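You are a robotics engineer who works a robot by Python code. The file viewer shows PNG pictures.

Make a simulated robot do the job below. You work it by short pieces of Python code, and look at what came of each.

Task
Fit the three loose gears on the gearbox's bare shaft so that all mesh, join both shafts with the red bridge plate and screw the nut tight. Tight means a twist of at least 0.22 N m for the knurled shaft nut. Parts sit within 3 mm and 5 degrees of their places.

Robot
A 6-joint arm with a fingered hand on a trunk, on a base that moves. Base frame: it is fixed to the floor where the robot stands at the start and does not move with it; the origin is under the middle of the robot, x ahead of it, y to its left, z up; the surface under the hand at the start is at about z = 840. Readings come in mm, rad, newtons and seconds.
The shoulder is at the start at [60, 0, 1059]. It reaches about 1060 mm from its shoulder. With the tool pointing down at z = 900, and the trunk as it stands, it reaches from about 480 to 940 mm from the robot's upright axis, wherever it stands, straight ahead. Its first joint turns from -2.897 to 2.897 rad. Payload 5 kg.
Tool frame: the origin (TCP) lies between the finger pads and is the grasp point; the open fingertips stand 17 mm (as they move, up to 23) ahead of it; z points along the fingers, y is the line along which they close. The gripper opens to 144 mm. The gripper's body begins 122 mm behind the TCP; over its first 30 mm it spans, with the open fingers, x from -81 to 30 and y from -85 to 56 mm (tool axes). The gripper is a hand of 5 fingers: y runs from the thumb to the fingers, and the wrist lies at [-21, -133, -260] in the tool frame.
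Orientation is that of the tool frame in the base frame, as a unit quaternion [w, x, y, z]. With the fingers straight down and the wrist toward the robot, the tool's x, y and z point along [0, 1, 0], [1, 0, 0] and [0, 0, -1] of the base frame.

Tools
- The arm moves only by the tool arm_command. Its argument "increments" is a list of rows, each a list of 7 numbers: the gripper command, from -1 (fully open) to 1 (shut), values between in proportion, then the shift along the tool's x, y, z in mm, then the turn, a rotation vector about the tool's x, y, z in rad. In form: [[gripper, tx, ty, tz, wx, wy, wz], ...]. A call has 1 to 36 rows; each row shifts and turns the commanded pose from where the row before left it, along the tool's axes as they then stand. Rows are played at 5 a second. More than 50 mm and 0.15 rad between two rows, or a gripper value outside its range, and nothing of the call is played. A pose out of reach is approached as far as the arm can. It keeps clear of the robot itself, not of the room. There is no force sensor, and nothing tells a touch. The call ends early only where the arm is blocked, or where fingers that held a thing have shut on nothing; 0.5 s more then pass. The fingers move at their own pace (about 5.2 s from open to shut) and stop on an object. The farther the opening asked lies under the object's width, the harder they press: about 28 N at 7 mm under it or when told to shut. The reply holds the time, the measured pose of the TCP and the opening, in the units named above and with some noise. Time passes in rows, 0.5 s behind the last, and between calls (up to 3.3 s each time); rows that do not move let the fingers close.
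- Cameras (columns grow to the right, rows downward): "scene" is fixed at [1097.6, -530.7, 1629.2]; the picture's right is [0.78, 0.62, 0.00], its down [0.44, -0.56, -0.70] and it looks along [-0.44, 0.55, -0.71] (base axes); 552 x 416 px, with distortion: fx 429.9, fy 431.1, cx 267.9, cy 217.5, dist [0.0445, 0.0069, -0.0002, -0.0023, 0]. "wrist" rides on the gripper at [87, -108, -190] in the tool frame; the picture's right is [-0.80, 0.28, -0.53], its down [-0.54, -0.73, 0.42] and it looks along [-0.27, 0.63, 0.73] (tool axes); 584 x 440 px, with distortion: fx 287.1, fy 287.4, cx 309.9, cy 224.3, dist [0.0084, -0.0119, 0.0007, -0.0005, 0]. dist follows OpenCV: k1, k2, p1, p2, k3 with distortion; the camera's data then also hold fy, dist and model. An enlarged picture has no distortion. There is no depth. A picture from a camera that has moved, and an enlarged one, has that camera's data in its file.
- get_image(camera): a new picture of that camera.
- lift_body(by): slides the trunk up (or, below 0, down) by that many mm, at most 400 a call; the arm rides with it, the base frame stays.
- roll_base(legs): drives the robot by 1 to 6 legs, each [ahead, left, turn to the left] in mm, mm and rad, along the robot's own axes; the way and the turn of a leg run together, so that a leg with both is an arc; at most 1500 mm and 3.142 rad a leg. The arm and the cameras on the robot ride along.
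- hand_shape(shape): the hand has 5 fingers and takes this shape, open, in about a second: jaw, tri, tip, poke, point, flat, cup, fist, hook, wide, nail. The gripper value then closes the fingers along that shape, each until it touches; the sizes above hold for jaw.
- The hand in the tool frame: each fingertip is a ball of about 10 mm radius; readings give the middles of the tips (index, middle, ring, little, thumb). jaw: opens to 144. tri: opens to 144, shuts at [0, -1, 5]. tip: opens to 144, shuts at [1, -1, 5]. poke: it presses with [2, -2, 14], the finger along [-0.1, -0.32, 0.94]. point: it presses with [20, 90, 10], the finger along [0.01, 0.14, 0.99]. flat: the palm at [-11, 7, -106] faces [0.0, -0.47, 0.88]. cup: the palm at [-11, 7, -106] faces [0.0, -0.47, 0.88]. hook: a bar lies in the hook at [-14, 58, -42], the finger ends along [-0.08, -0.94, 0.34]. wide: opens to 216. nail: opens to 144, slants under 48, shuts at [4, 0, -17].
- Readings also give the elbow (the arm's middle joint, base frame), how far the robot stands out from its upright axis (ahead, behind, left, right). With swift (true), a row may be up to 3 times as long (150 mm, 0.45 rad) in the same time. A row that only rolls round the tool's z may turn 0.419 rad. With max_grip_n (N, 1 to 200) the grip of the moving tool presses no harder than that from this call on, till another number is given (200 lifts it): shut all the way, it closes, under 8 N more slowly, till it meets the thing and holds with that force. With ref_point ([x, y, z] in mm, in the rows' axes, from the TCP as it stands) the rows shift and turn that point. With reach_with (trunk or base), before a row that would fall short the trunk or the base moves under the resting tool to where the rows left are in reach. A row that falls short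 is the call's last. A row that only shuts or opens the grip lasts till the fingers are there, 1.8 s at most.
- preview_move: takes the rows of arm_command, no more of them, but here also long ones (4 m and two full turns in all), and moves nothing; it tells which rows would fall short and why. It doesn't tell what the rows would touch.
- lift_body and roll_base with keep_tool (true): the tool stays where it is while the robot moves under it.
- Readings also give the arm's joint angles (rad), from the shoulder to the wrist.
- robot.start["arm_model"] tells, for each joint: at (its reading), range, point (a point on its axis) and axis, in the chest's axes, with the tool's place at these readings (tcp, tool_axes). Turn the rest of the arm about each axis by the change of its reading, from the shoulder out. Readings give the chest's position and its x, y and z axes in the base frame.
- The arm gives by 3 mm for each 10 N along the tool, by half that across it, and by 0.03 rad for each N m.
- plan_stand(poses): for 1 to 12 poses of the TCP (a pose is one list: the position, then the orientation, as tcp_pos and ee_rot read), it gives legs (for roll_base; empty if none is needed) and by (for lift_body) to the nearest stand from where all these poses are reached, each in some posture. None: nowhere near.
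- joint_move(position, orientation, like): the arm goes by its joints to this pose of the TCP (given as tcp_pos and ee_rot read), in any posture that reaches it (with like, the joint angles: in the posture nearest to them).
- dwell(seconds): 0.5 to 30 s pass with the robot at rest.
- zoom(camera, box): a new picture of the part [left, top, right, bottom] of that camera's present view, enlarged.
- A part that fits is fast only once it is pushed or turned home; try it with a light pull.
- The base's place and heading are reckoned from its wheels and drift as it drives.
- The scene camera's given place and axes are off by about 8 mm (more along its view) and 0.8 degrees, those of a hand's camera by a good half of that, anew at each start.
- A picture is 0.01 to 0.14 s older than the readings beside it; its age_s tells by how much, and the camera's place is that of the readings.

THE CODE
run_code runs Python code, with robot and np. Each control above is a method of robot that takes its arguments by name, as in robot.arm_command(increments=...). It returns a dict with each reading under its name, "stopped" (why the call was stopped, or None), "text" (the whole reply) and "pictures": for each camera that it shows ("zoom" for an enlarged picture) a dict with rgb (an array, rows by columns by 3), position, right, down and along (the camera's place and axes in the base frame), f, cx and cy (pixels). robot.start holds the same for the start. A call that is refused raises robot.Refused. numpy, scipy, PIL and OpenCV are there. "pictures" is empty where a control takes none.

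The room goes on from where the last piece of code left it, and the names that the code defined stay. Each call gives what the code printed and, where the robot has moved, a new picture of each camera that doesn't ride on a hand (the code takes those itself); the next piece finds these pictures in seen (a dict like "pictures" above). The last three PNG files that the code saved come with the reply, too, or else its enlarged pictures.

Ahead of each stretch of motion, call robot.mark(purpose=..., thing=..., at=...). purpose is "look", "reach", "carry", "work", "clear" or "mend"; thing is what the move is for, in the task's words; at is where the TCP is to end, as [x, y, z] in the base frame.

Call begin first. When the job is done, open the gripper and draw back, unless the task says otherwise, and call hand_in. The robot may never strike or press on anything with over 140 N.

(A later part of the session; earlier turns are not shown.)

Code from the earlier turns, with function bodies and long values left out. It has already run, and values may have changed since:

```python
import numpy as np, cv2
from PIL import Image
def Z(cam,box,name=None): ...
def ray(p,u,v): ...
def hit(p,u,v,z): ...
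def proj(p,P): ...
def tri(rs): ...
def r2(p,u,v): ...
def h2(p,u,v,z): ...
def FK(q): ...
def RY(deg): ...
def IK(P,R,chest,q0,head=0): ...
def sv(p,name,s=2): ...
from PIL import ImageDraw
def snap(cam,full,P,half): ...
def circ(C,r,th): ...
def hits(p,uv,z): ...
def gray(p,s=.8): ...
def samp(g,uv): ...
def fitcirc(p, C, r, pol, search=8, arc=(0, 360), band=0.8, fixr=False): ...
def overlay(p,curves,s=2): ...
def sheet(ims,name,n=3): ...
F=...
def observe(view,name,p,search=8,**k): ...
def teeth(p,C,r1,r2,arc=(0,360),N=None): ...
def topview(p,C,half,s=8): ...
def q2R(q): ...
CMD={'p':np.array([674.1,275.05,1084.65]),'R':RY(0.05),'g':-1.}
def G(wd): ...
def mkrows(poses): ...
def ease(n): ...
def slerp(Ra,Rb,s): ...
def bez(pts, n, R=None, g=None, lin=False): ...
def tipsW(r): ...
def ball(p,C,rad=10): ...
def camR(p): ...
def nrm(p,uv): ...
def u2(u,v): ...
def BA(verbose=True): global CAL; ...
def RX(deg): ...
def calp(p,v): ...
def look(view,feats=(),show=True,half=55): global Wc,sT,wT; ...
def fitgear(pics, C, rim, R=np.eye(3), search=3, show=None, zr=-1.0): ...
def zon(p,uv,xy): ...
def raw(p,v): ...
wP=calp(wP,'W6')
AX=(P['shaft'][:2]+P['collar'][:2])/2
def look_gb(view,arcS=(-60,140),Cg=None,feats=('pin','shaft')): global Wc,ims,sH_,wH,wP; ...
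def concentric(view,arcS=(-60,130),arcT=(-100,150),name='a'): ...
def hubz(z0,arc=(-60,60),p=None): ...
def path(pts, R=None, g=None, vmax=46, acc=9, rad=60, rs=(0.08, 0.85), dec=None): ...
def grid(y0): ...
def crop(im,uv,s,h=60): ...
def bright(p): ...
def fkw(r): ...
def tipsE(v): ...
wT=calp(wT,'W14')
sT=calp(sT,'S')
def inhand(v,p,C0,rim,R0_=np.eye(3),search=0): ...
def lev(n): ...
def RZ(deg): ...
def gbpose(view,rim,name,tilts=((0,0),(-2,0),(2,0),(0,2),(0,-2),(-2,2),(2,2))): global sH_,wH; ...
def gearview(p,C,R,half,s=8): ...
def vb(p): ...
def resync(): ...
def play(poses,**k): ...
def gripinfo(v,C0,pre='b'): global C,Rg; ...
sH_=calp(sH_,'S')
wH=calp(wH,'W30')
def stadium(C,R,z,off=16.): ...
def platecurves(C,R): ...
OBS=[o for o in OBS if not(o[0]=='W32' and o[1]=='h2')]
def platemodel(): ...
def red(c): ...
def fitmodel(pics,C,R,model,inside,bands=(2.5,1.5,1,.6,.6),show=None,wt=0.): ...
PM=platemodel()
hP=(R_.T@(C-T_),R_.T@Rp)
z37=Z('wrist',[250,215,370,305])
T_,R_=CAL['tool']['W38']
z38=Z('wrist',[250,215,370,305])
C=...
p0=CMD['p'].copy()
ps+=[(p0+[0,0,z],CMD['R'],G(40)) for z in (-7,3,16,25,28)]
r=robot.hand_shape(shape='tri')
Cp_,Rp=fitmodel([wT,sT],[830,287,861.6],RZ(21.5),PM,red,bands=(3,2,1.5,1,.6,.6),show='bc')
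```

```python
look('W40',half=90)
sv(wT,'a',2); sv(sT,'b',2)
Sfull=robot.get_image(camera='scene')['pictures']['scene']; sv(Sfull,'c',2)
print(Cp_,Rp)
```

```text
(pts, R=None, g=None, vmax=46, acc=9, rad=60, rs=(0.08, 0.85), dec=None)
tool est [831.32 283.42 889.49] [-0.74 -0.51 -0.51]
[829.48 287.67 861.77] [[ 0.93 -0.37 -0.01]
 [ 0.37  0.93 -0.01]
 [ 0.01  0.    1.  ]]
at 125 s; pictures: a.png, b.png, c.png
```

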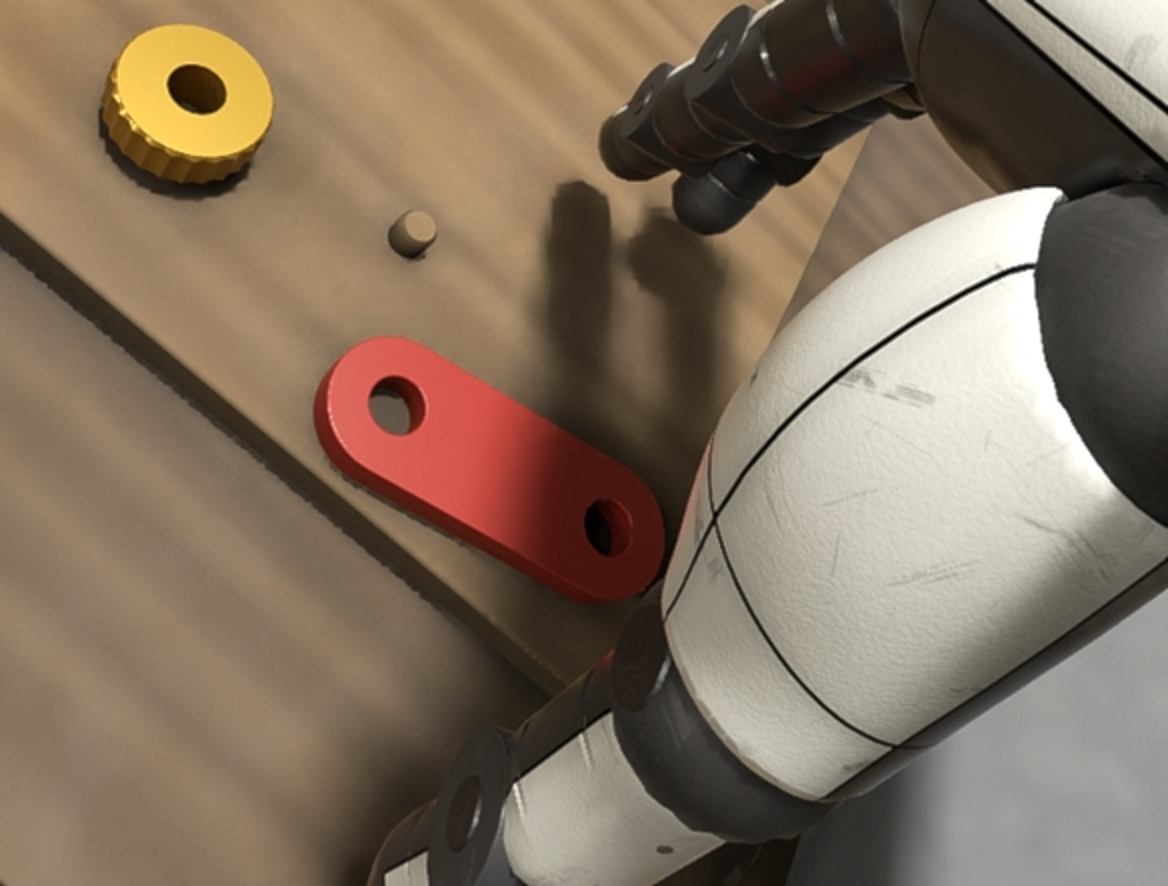

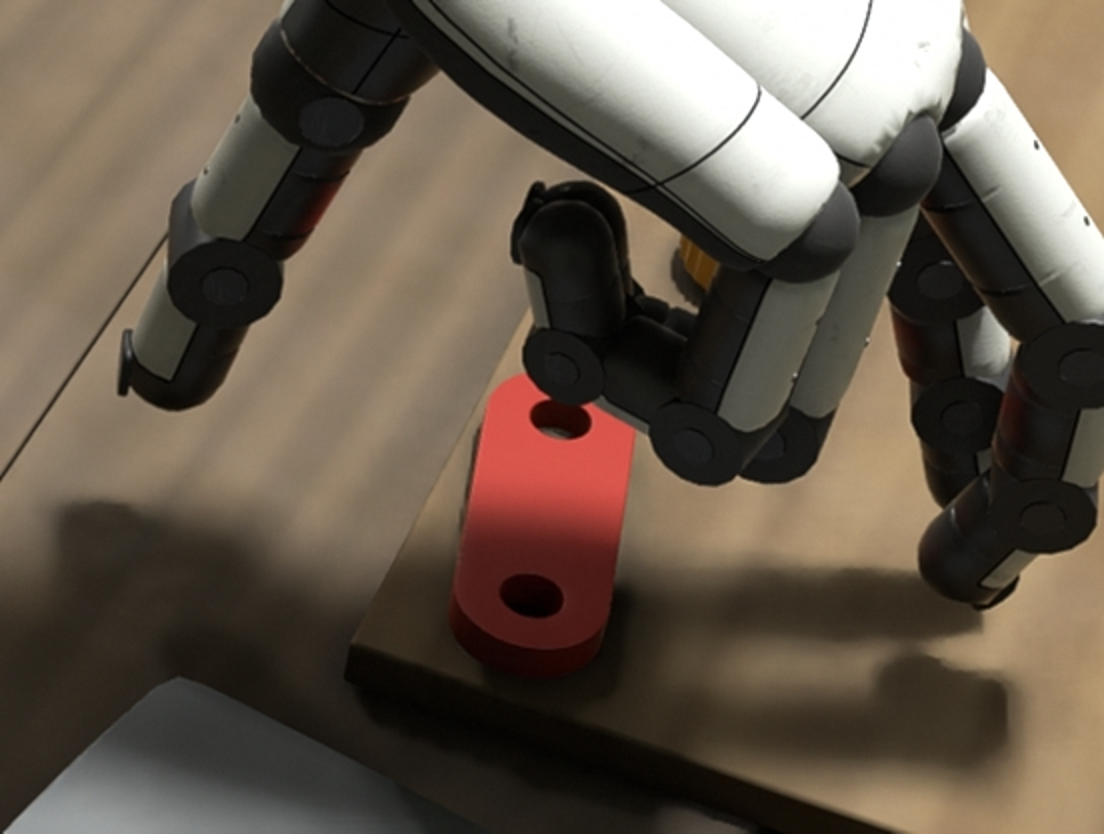

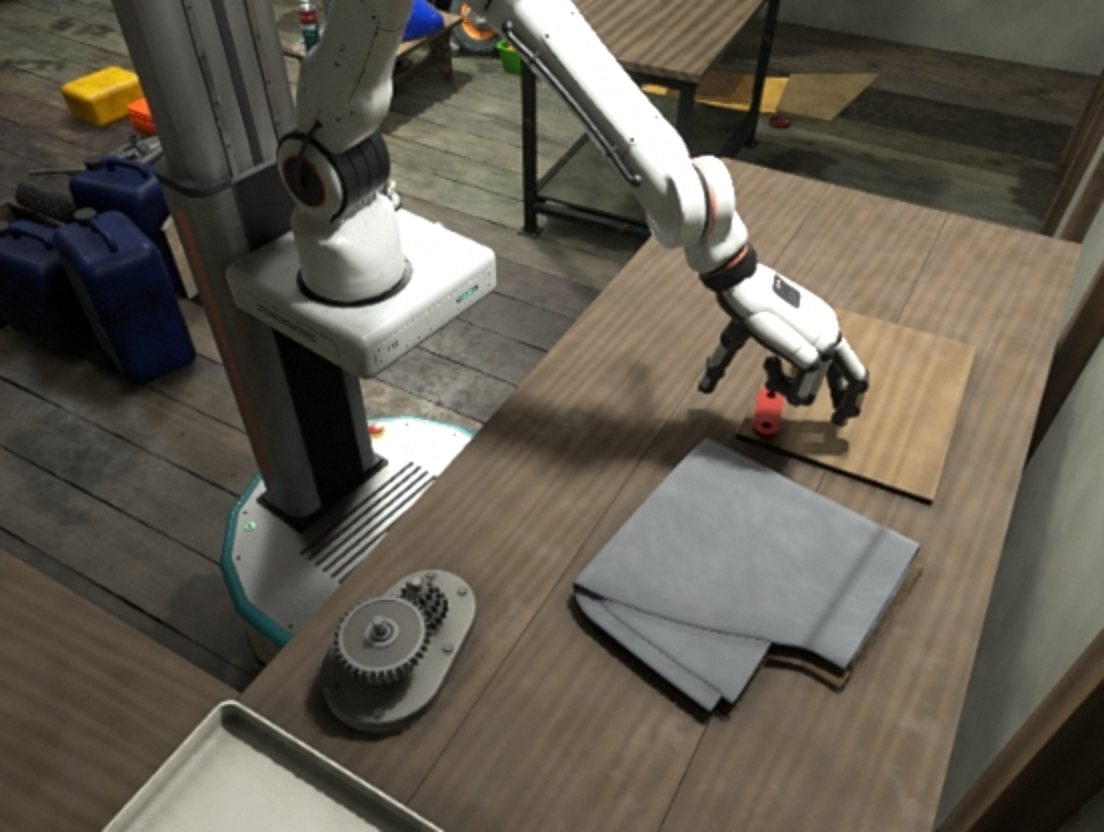

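```python
Rg=RY(21.65)
off=np.array([-.7,-.5,-.5])
Pg=np.array([Cp_[0],Cp_[1],875.0])-Rg[:,1]*0.5-off
robot.mark(purpose='reach',thing='red bridge plate',at=[float(x) for x in Pg])
ps=bez([Pg+[0,0,6],Pg],9,Rg,G(36))+[(Pg,Rg,G(36))]
play(ps,max_grip_n=200)
print(r['text'])
look('W41',half=55)
sv(bright(wT),'a',2); sv(bright(sT),'b',2)
print(tipsE('W41'))
```

```text
stopped None t 128.4 tcp [828.9, 287.6, 876.2] err [-0.82 -0.38  0.7 ] rot err deg [-0.25  0.03 -0.14] w 33.8
 tips [[12.5, 28.2, 5.7], [-13.5, 27.1, 5.9], [0.3, -29.1, 4.6]] q [-0.138, 0.384, 0.0, 1.89, 0.454, 0.316, -0.787] chest [151.6, 150.9, 1059.5]
time_s: 128.4
tcp_pos: [828.9, 287.6, 876.2]
ee_rot: [0.001, 0.563, 0.827, -0.002]
width: 33.8
shape: tri
fingertips: [[12.5, 28.2, 5.7], [-13.5, 27.1, 5.9], [-34.8, -10.4, -78.4], [-51.6, -12.5, -87.0], [0.3, -29.1, 4.6]]
joint angles: [-0.138, 0.384, 0.0, 1.89, 0.454, 0.316, -0.787]
elbow: [375.5, 174.3, 1372.8]
joints allow a turn about the tool's z of: [0.0, 0.0]
trunk travel left (down, up): [-468.0, 122.0]
robot x, y, heading: [148.6, 151.7, 0.006]
stands out: [765.0, 319.0, 319.0, 319.0]
chest position: [151.6, 150.9, 1059.5]
chest axes: [[1.0, 0.0024, -0.0012], [-0.0024, 1.0, -0.0007], [0.0012, 0.0007, 1.0]]
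tool est [829.23 287.76 875.61] [-0.49 -0.23  0.11]
[[850.93 309.64 869.77]
 [859.37 285.02 869.65]
 [802.   277.43 871.11]]
at 128 s; pictures: scene, a.png, b.png
```

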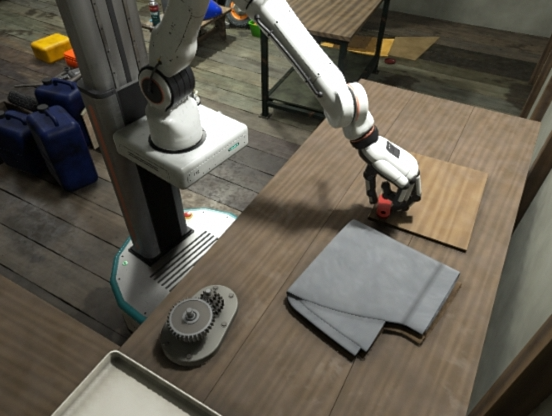

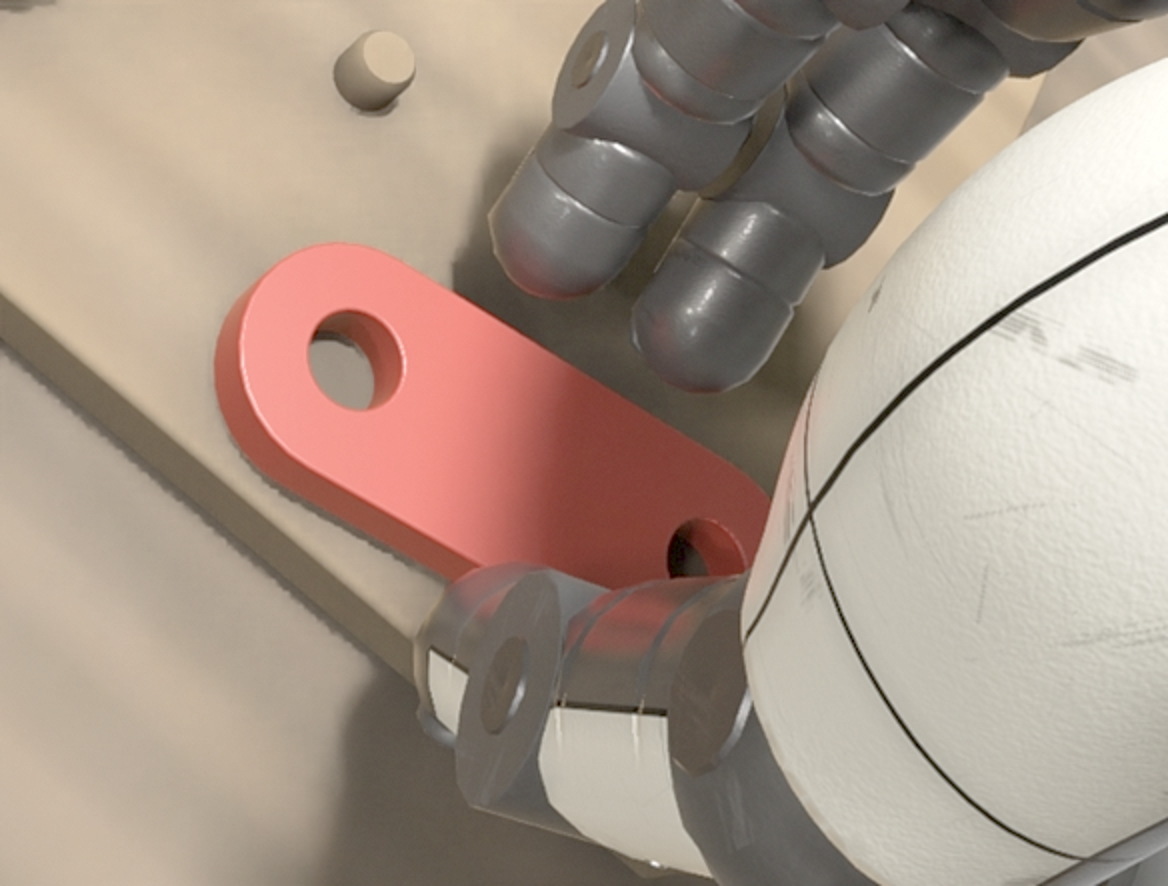

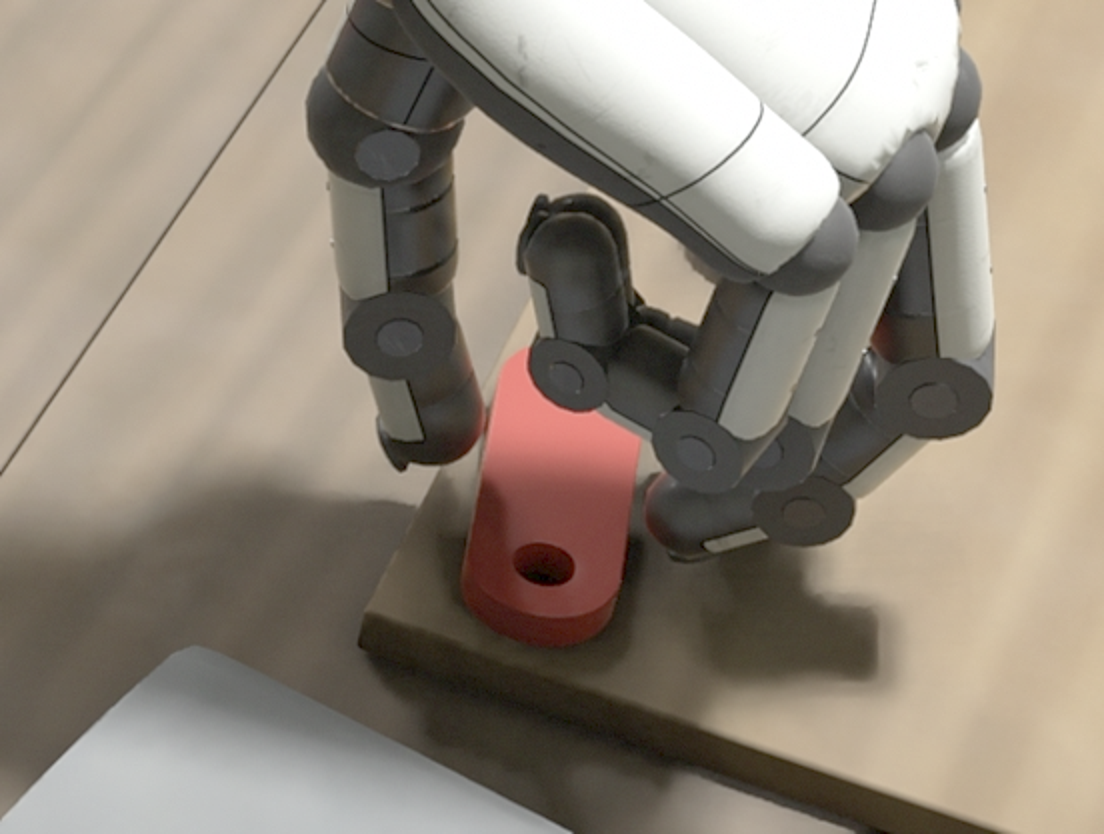

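```python
P1=CMD['p']+Rg[:,1]*3.0
ps=[(CMD['p']+(P1-CMD['p'])*s,Rg,1.0) for s in (.2,.5,.8,1)]+[(P1,Rg,1.0)]*5
play(ps,max_grip_n=22)
print(r['text'])
look('W42',half=55)
sv(bright(wT),'a',2); sv(bright(sT),'b',2)
print(tipsE('W42'))
Cp2,Rp2=fitmodel([wT,sT],Cp_,Rp,PM,red)
```

```text
stopped None t 131.6 tcp [832.3, 288.6, 876.5] err [-0.21 -0.49  1.  ] rot err deg [-0.44  0.16 -0.14] w 6.7
 tips [[11.9, 8.8, 5.3], [-12.1, 18.2, 5.6], [-3.9, -15.4, 4.4]] q [-0.14, 0.389, 0.0, 1.88, 0.433, 0.319, -0.77] chest [151.3, 150.8, 1059.5]
time_s: 131.6
tcp_pos: [832.3, 288.6, 876.5]
ee_rot: [0.001, 0.563, 0.827, -0.004]
width: 6.7
shape: tri
fingertips: [[11.9, 8.8, 5.3], [-12.1, 18.2, 5.6], [-36.3, -5.9, -93.0], [-51.2, -8.4, -100.3], [-3.9, -15.4, 4.4]]
joint angles: [-0.14, 0.389, 0.0, 1.88, 0.433, 0.319, -0.77]
elbow: [379.8, 171.9, 1373.2]
joints allow a turn about the tool's z of: [0.0, 0.0]
trunk travel left (down, up): [-468.0, 122.0]
robot x, y, heading: [148.6, 151.7, 0.006]
stands out: [759.0, 319.0, 319.0, 319.0]
chest position: [151.3, 150.8, 1059.5]
chest axes: [[1.0, 0.0024, -0.0009], [-0.0024, 1.0, -0.0006], [0.0009, 0.0006, 1.0]]
tool est [832.03 288.74 876.01] [-0.48 -0.35  0.51]
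[[835.87 302.99 870.6 ]
 [853.37 284.07 870.39]
 [819.1  279.46 871.71]]
pose [828.72 285.72 861.72] tilt [-0.11 -0.75] yaw 29.93 res 0.074 [161, 87]
at 132 s; pictures: scene, a.png, b.png
```

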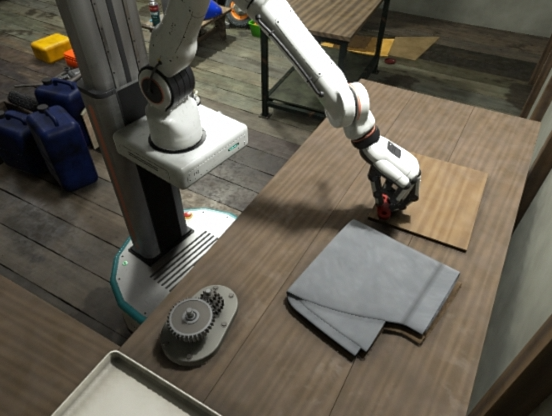

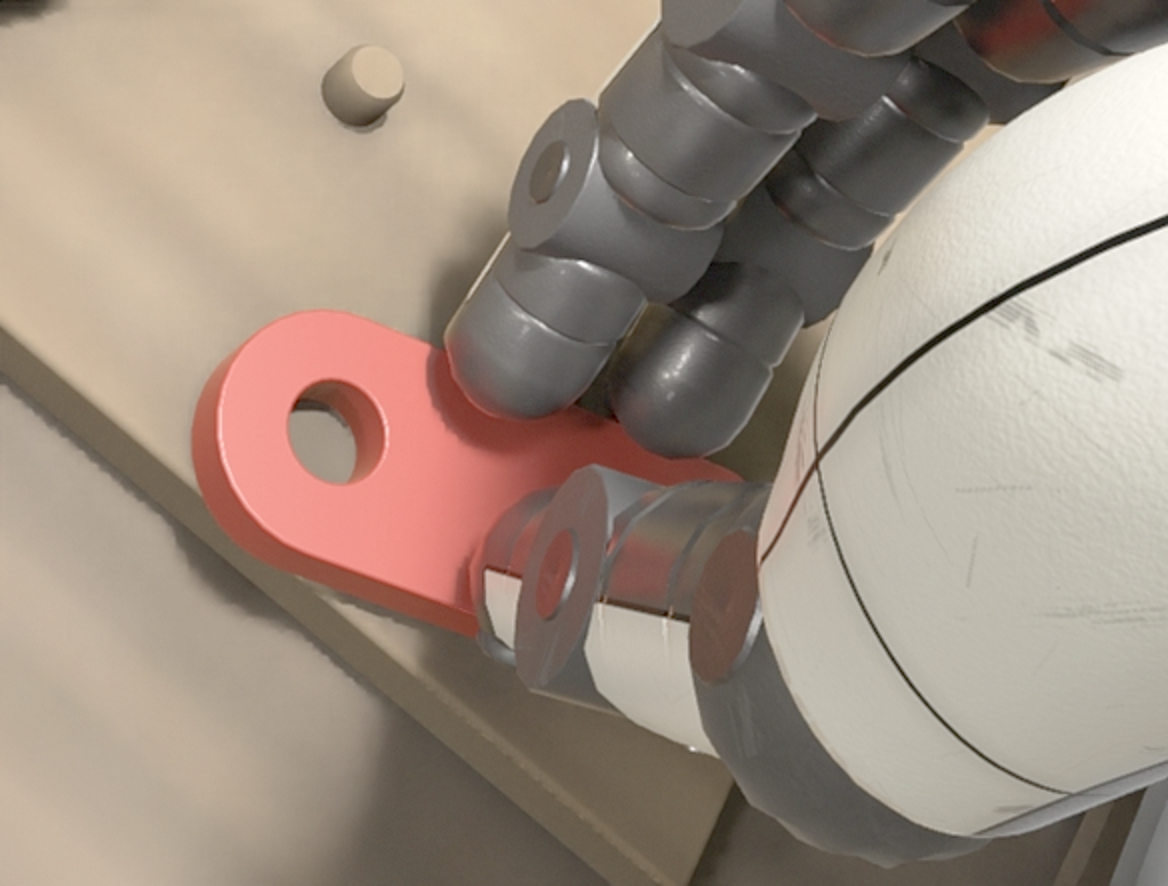

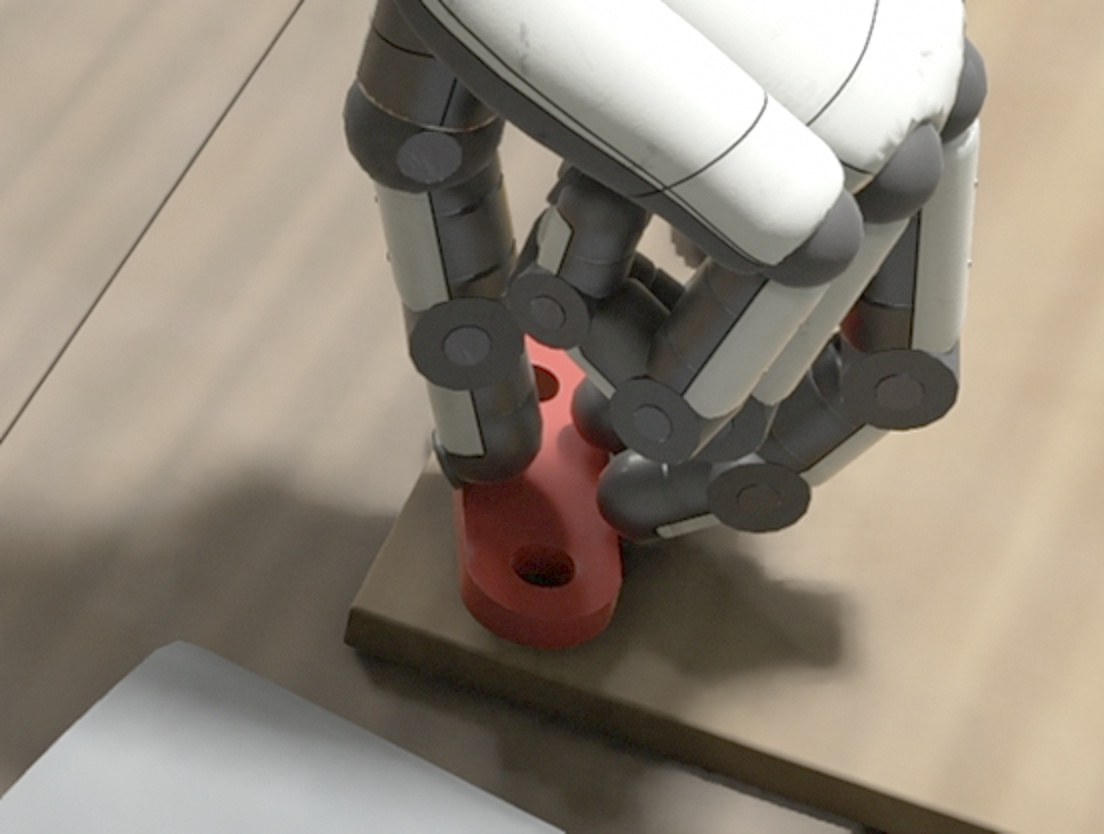

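```python
Pl=CMD['p']+[0,0,12]
robot.mark(purpose='carry',thing='red bridge plate',at=[700.,-241.,932.])
def rel(view,C,R):
    T,Rt=CAL['tool'][view];return Rt.T@(C-T),Rt.T@R
c_rel,R_rel=rel('W42',Cp2,Rp2);print(c_rel)
play(path([Pl],vmax=4,acc=1.5))
look('W43',half=55)
sv(bright(wT),'a',2); sv(bright(sT),'b',2)
T,Rt=CAL['tool']['W43']
Cp3,Rp3=fitmodel([wT,sT],T+Rt@c_rel,Rt@R_rel,PM,red,show='ab')
print(rel('W43',Cp3,Rp3)[0]);print(tipsE('W43'))
```

```text
[-1.53 -4.11 14.32]
stopped None t 133.1 tcp [830.4, 288.0, 887.9] err [-2.11 -1.09  0.4 ] rot err deg [-0.25  0.03 -0.14] w 6.4
 tips [[11.4, 10.2, 5.4], [-12.1, 18.2, 5.6], [-3.9, -15.4, 4.4]] q [-0.138, 0.372, 0.0, 1.873, 0.396, 0.344, -0.742] chest [151.7, 150.9, 1059.5]
tool est [831.33 288.45 887.66] [-1.18 -0.64  0.16]
pose [829.15 286.1  873.08] tilt [0.02 0.06] yaw 31.93 res 0.075 [142, 113]
[-1.35 -2.82 14.6 ]
[[836.65 302.76 882.18]
 [852.67 283.79 882.03]
 [818.4  279.18 883.34]]
at 133 s; pictures: scene, a.png, b.png
```

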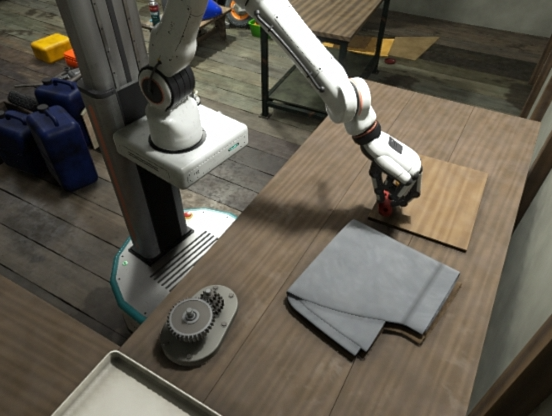

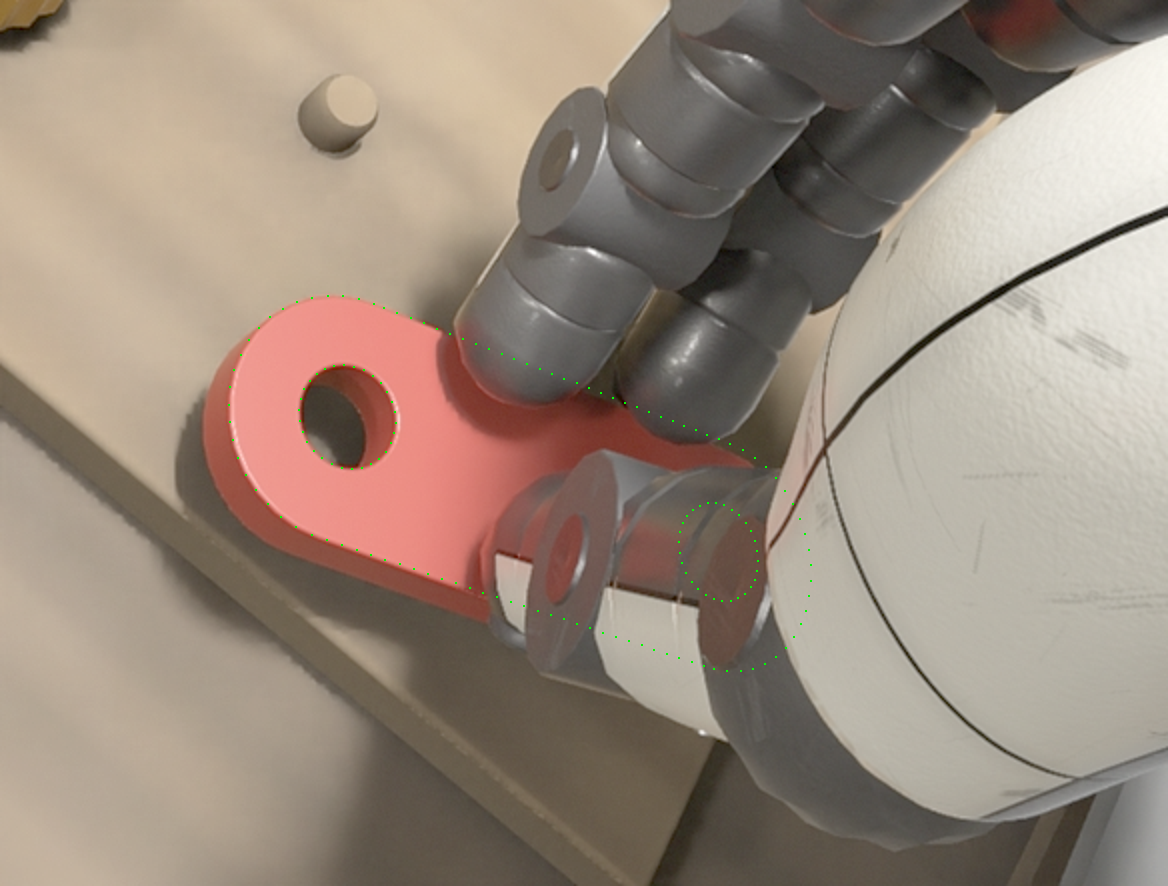

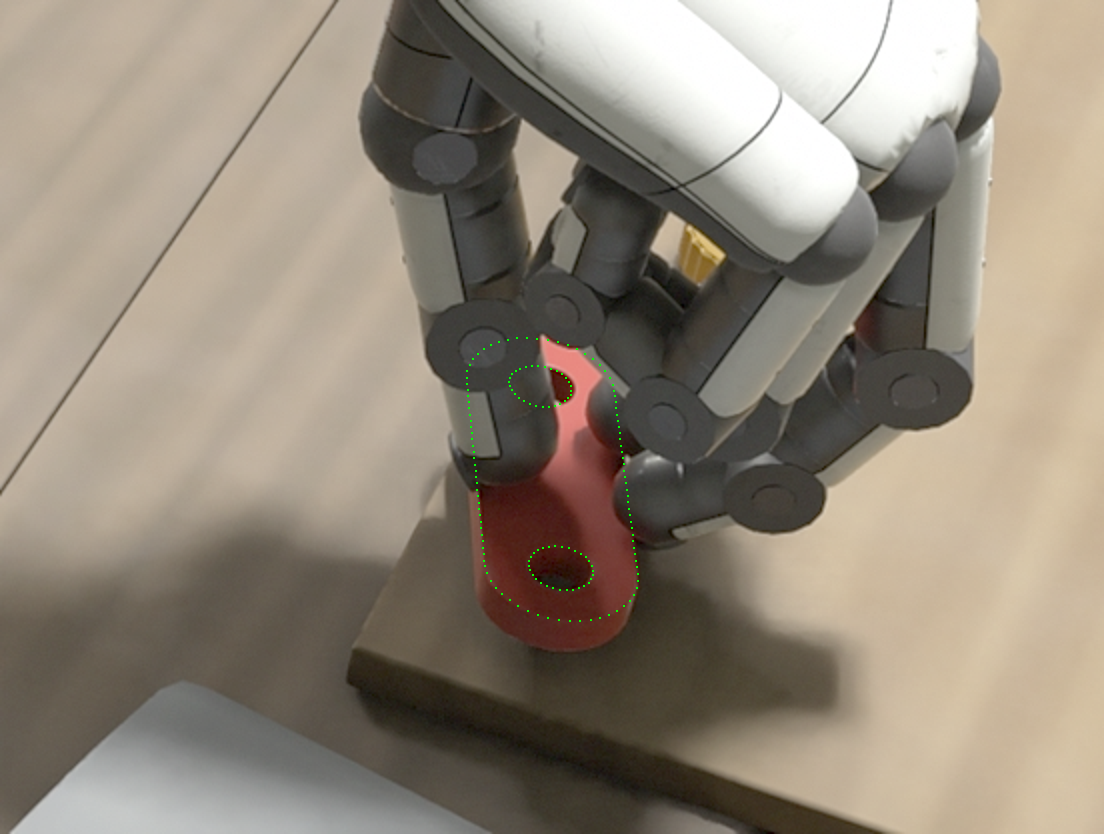

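```python
look('W44',half=55)
Cp4,Rp4=fitmodel([wT,sT],Cp3,Rp3,PM,red)
c_rel,R_rel=rel('W44',Cp4,Rp4);print(c_rel)
print({k:CAL['pts'][k] for k in ('pin','shaft')},AX)
yawp=np.degrees(np.arctan2(Rp4[1,0],Rp4[0,0]))
if abs(c_rel[2]-14.6)<.25:
    ty=21.65+8.2-yawp;Rt_=RY(ty)
    Ph=np.array([696.7,-241.55,929.8+8+4.5])-Rt_@c_rel-np.array([.1,-.4,-.4])
    print(ty,Ph)
    robot.mark(purpose='carry',thing='red bridge plate',at=[float(Ph[0]),float(Ph[1]),933.])
    ps=path([CMD['p']+[-5,-20,18],Ph+[18,75,9],Ph],Rt_,vmax=26,acc=3.5,rad=[(25,60),(80,50)])
    print(len(ps))
    play(ps)
    look_gb('W45')
    sv(bright(wH),'a',2); sv(bright(sH_),'b',2); sv(bright(wP),'c',2)
```

```text
tool est [831.33 288.45 887.66] [-1.18 -0.64  0.16]
pose [829.14 286.08 873.1 ] tilt [-0.05  0.08] yaw 31.88 res 0.081 [142, 117]
[-1.35 -2.84 14.58]
{'pin': array([ 692.18, -213.04,  920.81]), 'shaft': array([ 700.39, -270.07,  929.88])} [ 700.84 -270.06]
-2.0333533464349465 [ 699.49 -239.9   957.28]
29
stopped None t 140.1 tcp [699.8, -240.2, 957.3] err [ 0.31 -0.3   0.02] rot err deg [ 0.    0.   -0.24] w 6.4
 tips [[11.4, 10.2, 5.4], [-12.1, 18.2, 5.6], [-3.9, -15.4, 4.4]] q [0.853, 0.347, 0.0, 1.717, 0.489, 0.852, -1.494] chest [150.5, 148.4, 1059.7]
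at 140 s; pictures: scene, a.png, b.png, c.png
```

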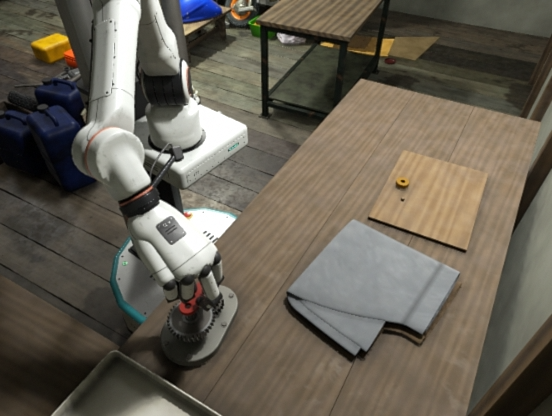

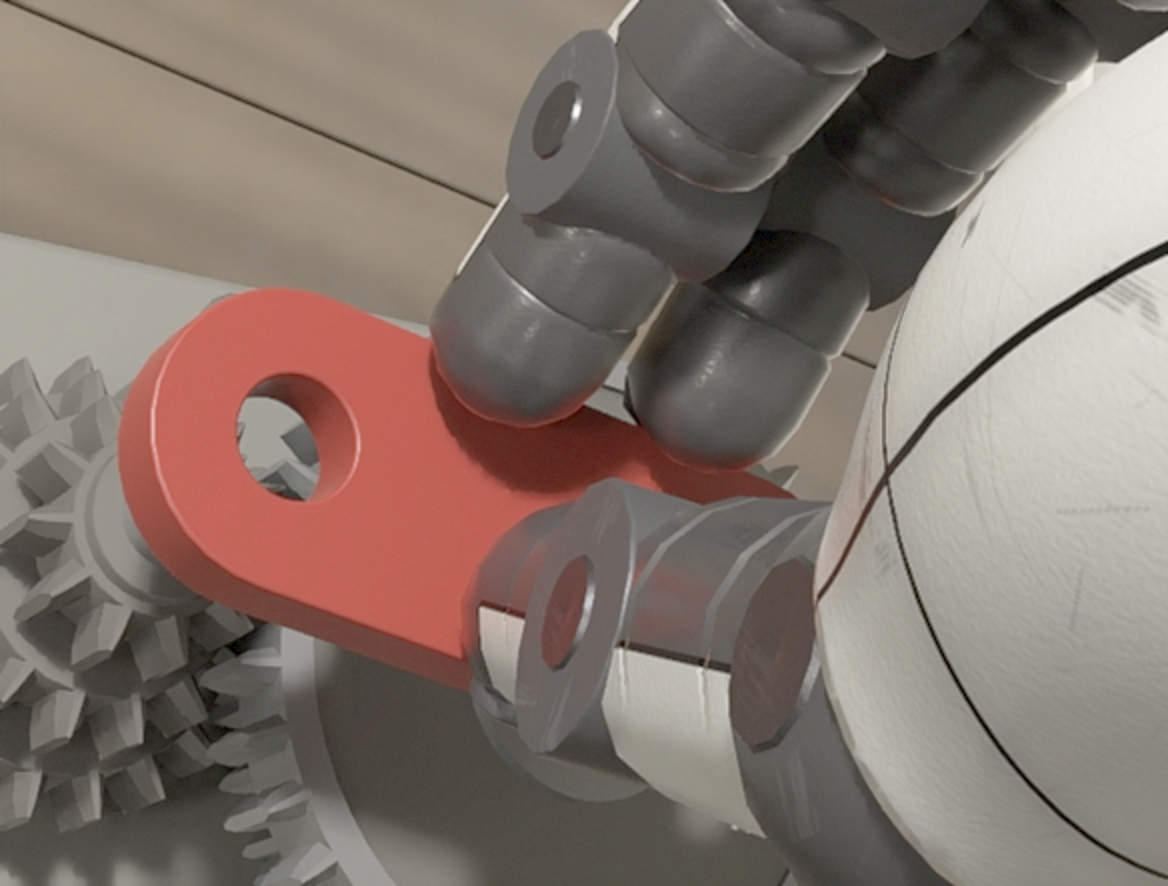

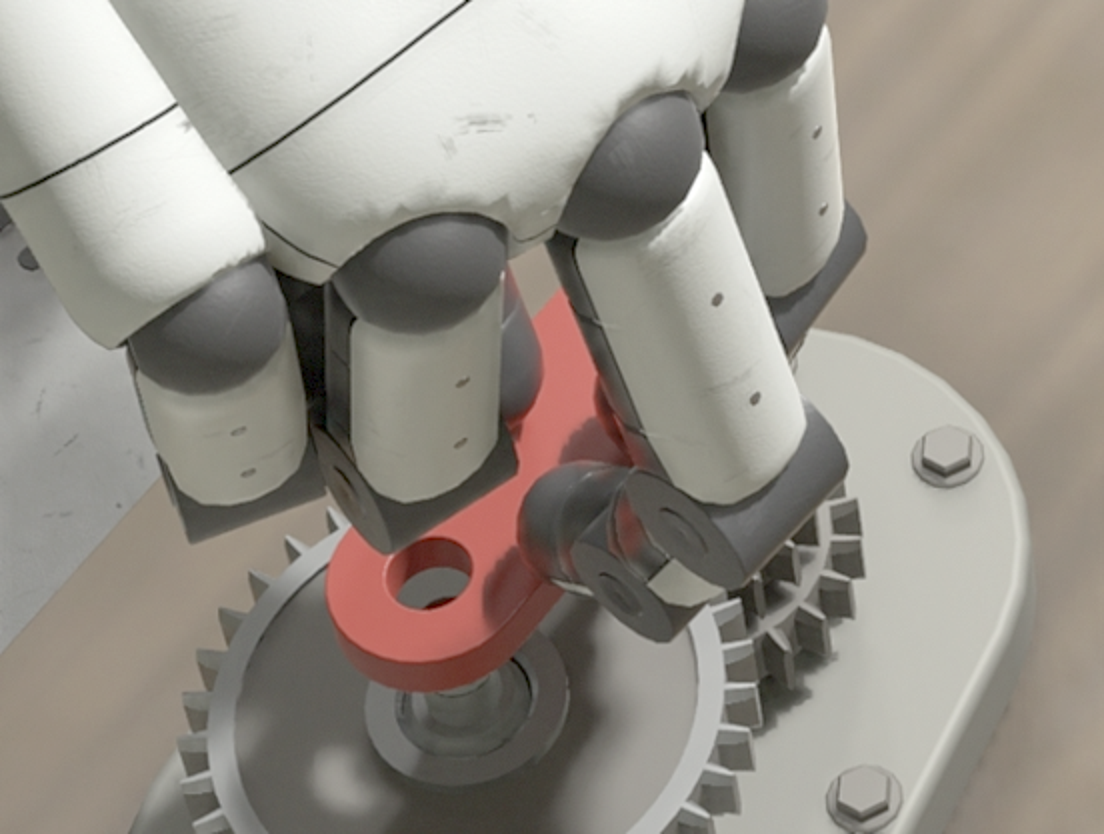

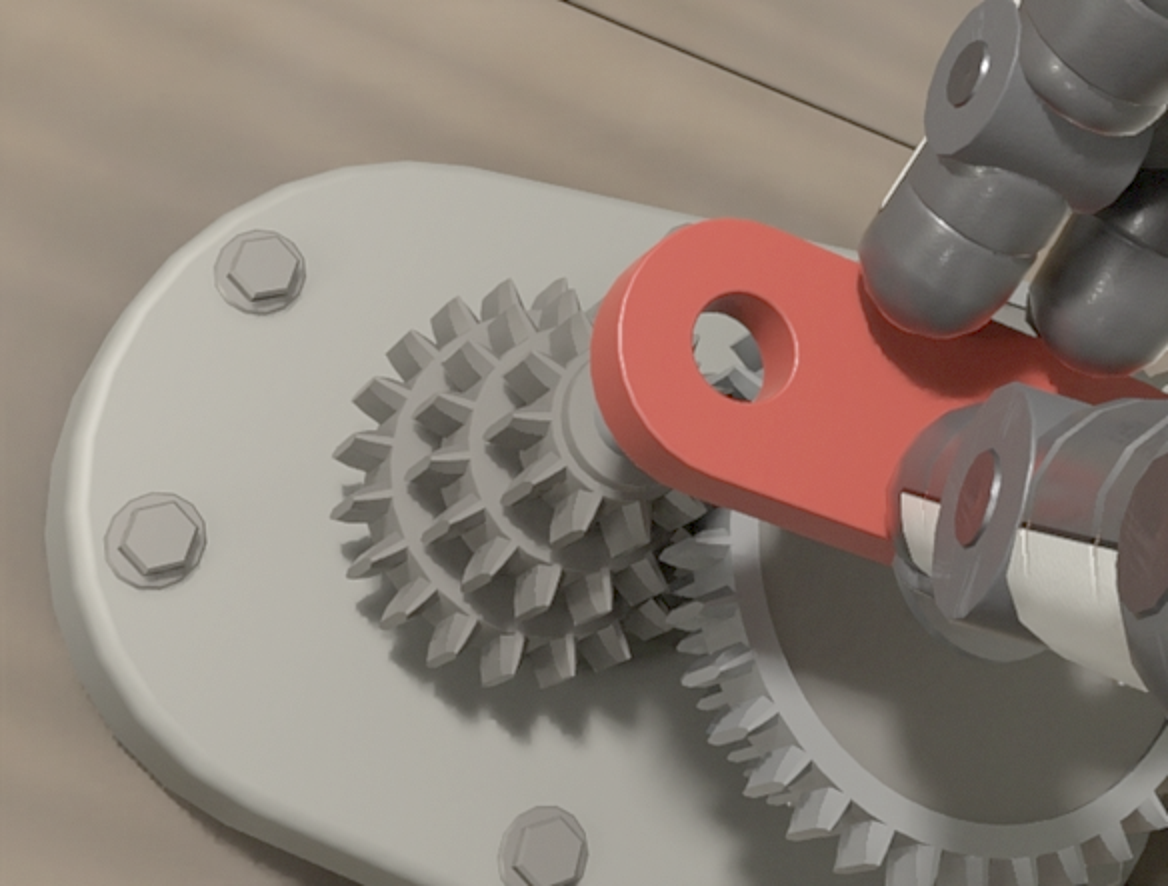

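```python
def gb_fix(view,bs=('b1','b2','b3')):
    global wH,sH_,wP
    ims=[observe(view,n,snap('wrist',Wc,F[n][0],30),search=4) for n in bs]
    BA(False)
    wH=calp(wH,view);wP=calp(wP,view);sH_=calp(sH_,'S')
    print('tool est',CAL['tool'][view][0],CAL['tool'][view][0]-CMD['p'])
    return ims
ims=gb_fix('W45');sheet(ims,'c')
T,Rt=CAL['tool']['W45']
Cp5,Rp5=fitmodel([wH,sH_],T+Rt@c_rel,Rt@R_rel,PM,red,show='ab')
print(rel('W45',Cp5,Rp5)[0])
P=CAL['pts']
for s,n in((-1,'shaft'),(1,'pin')):
    print(n,P[n],'top',Cp5+Rp5@[0,s*28.75,0]-P[n],'bottom',Cp5+Rp5@[0,s*28.75,-8]-P[n])
```

```text
W45 b1 [ 667.63 -174.28  861.18] 5.87 0.141
W45 b2 [ 706.27 -168.65  861.28] 6.54 0.067
W45 b3 [ 650.66 -241.33  860.89] 6.45 0.047
tool est [ 698.63 -240.11  957.76] [-0.86 -0.22  0.48]
pose [ 695.36 -241.43  942.75] tilt [ 0.76 -0.23] yaw 7.22 res 0.047 [159, 117]
[-1.44 -3.21 15.01]
shaft [ 700.46 -270.11  929.89] top [-1.48  0.16 12.49] bottom [-1.45  0.27  4.49]
pin [ 692.24 -213.09  920.82] top [-0.5   0.18 22.3 ] bottom [-0.46  0.29 14.3 ]
at 140 s; pictures: c.png, a.png, b.png
```

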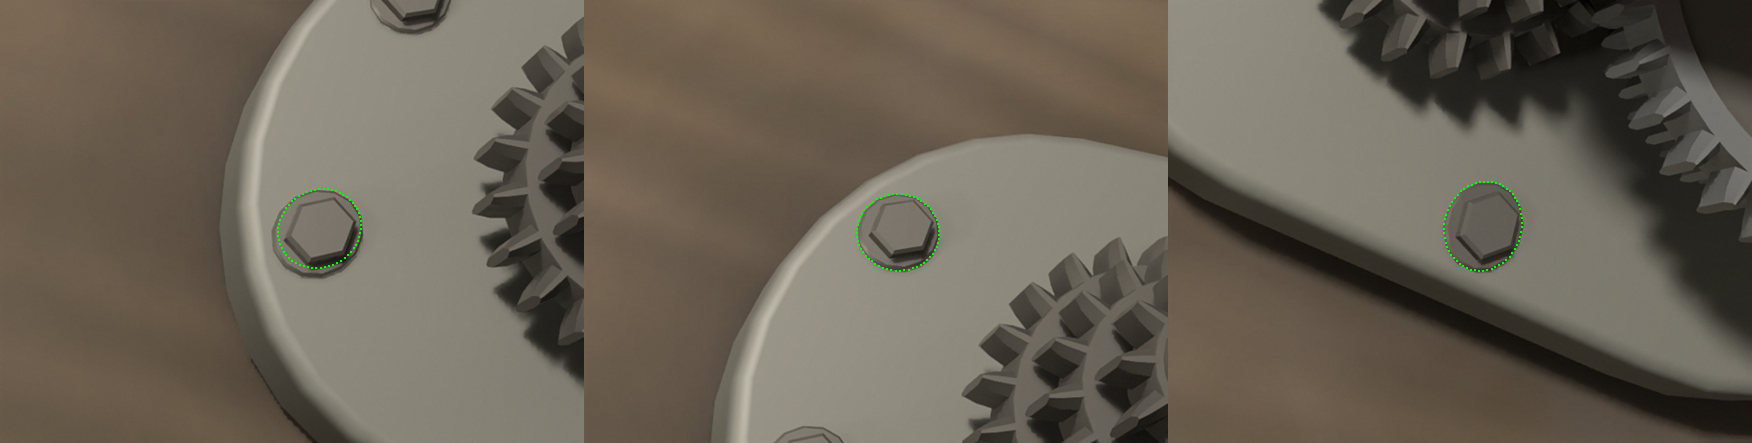

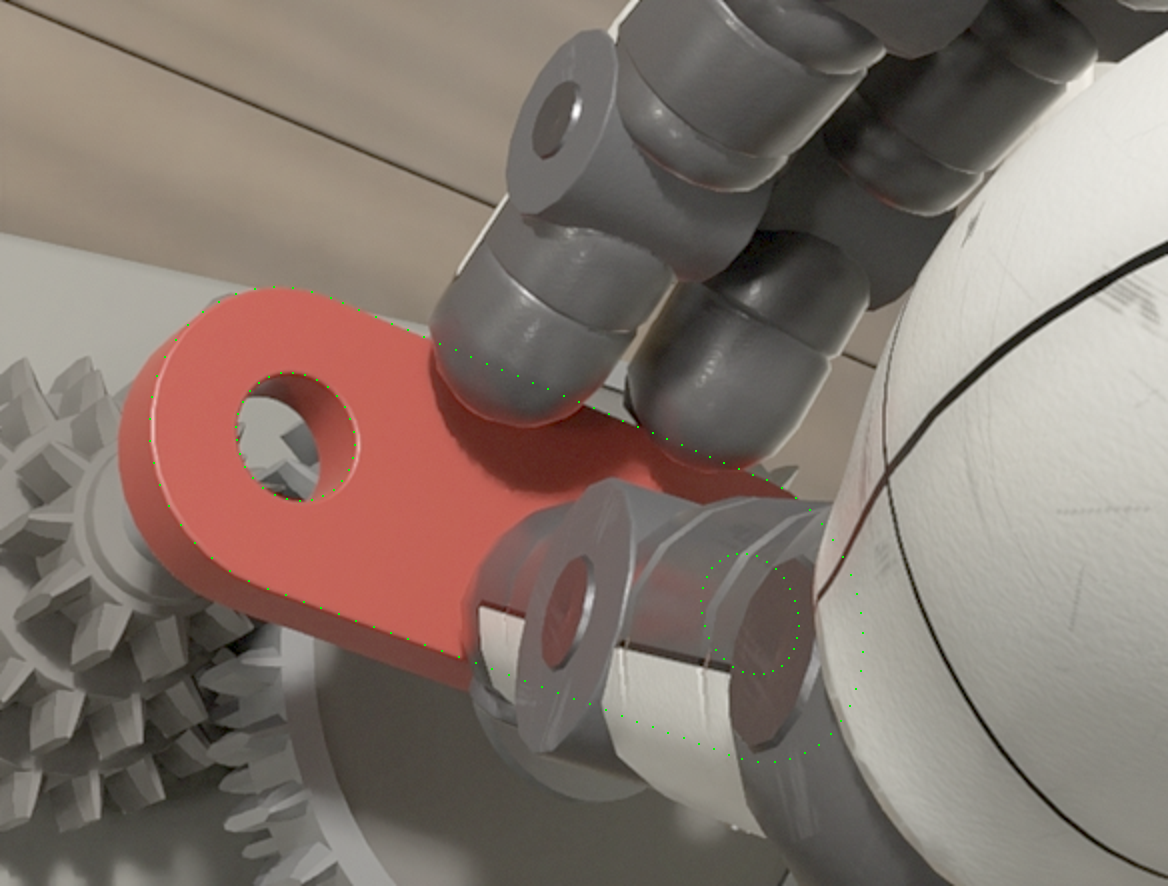

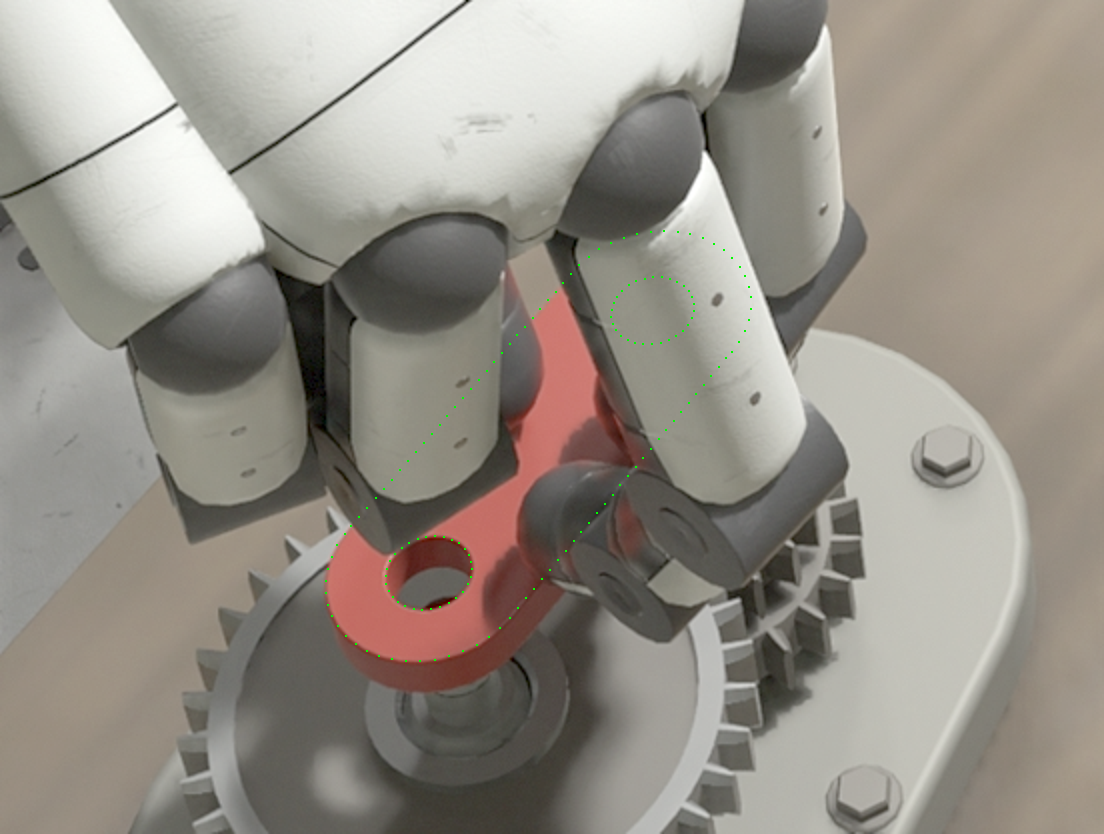

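```python
OBS[:]=[o for o in OBS if o[0]!='W45']
ims=[]
for o in OBS:
    if o[1] in('b1','b2','b3','b4'):
        print(o[0],o[1],o[3],o[4]*(o[2]['position'][2]-861.2),o[2]['rgb'].shape,o[2]['f'])
        u,v=o[3];h=int(o[2]['f']*10/np.linalg.norm(o[2]['position']-F[o[1]][0]))
        im=Image.fromarray(o[2]['rgb']).transform((240,240),Image.EXTENT,(u+.5-h,v+.5-h,u+.5+h,v+.5+h),Image.BICUBIC);d=ImageDraw.Draw(im);d.ellipse([118,118,122,122],fill=(0,255,0));d.text((2,2),o[0]+o[1]);ims.append(im)
sheet(ims,'a',5)
```

```text
S b1 [347.75  57.25] 768.0 (417, 552, 3) 2982.2
W6 b1 [ 83.75 208.75] 330.0954905181486 (443, 584, 3) 893.6
S b2 [454.75 110.25] 768.0 (417, 552, 3) 2982.2
W6 b2 [149.75 104.75] 330.0954905181486 (443, 584, 3) 893.6
S b3 [154.75 172.75] 768.0 (417, 552, 3) 2982.2
W6 b3 [230.75 363.25] 330.0954905181486 (443, 584, 3) 893.6
S b4 [406.75 307.25] 768.0 (417, 552, 3) 2982.2
W6 b4 [344.25 123.75] 330.0954905181486 (443, 584, 3) 893.6
at 140 s; pictures: a.png
```

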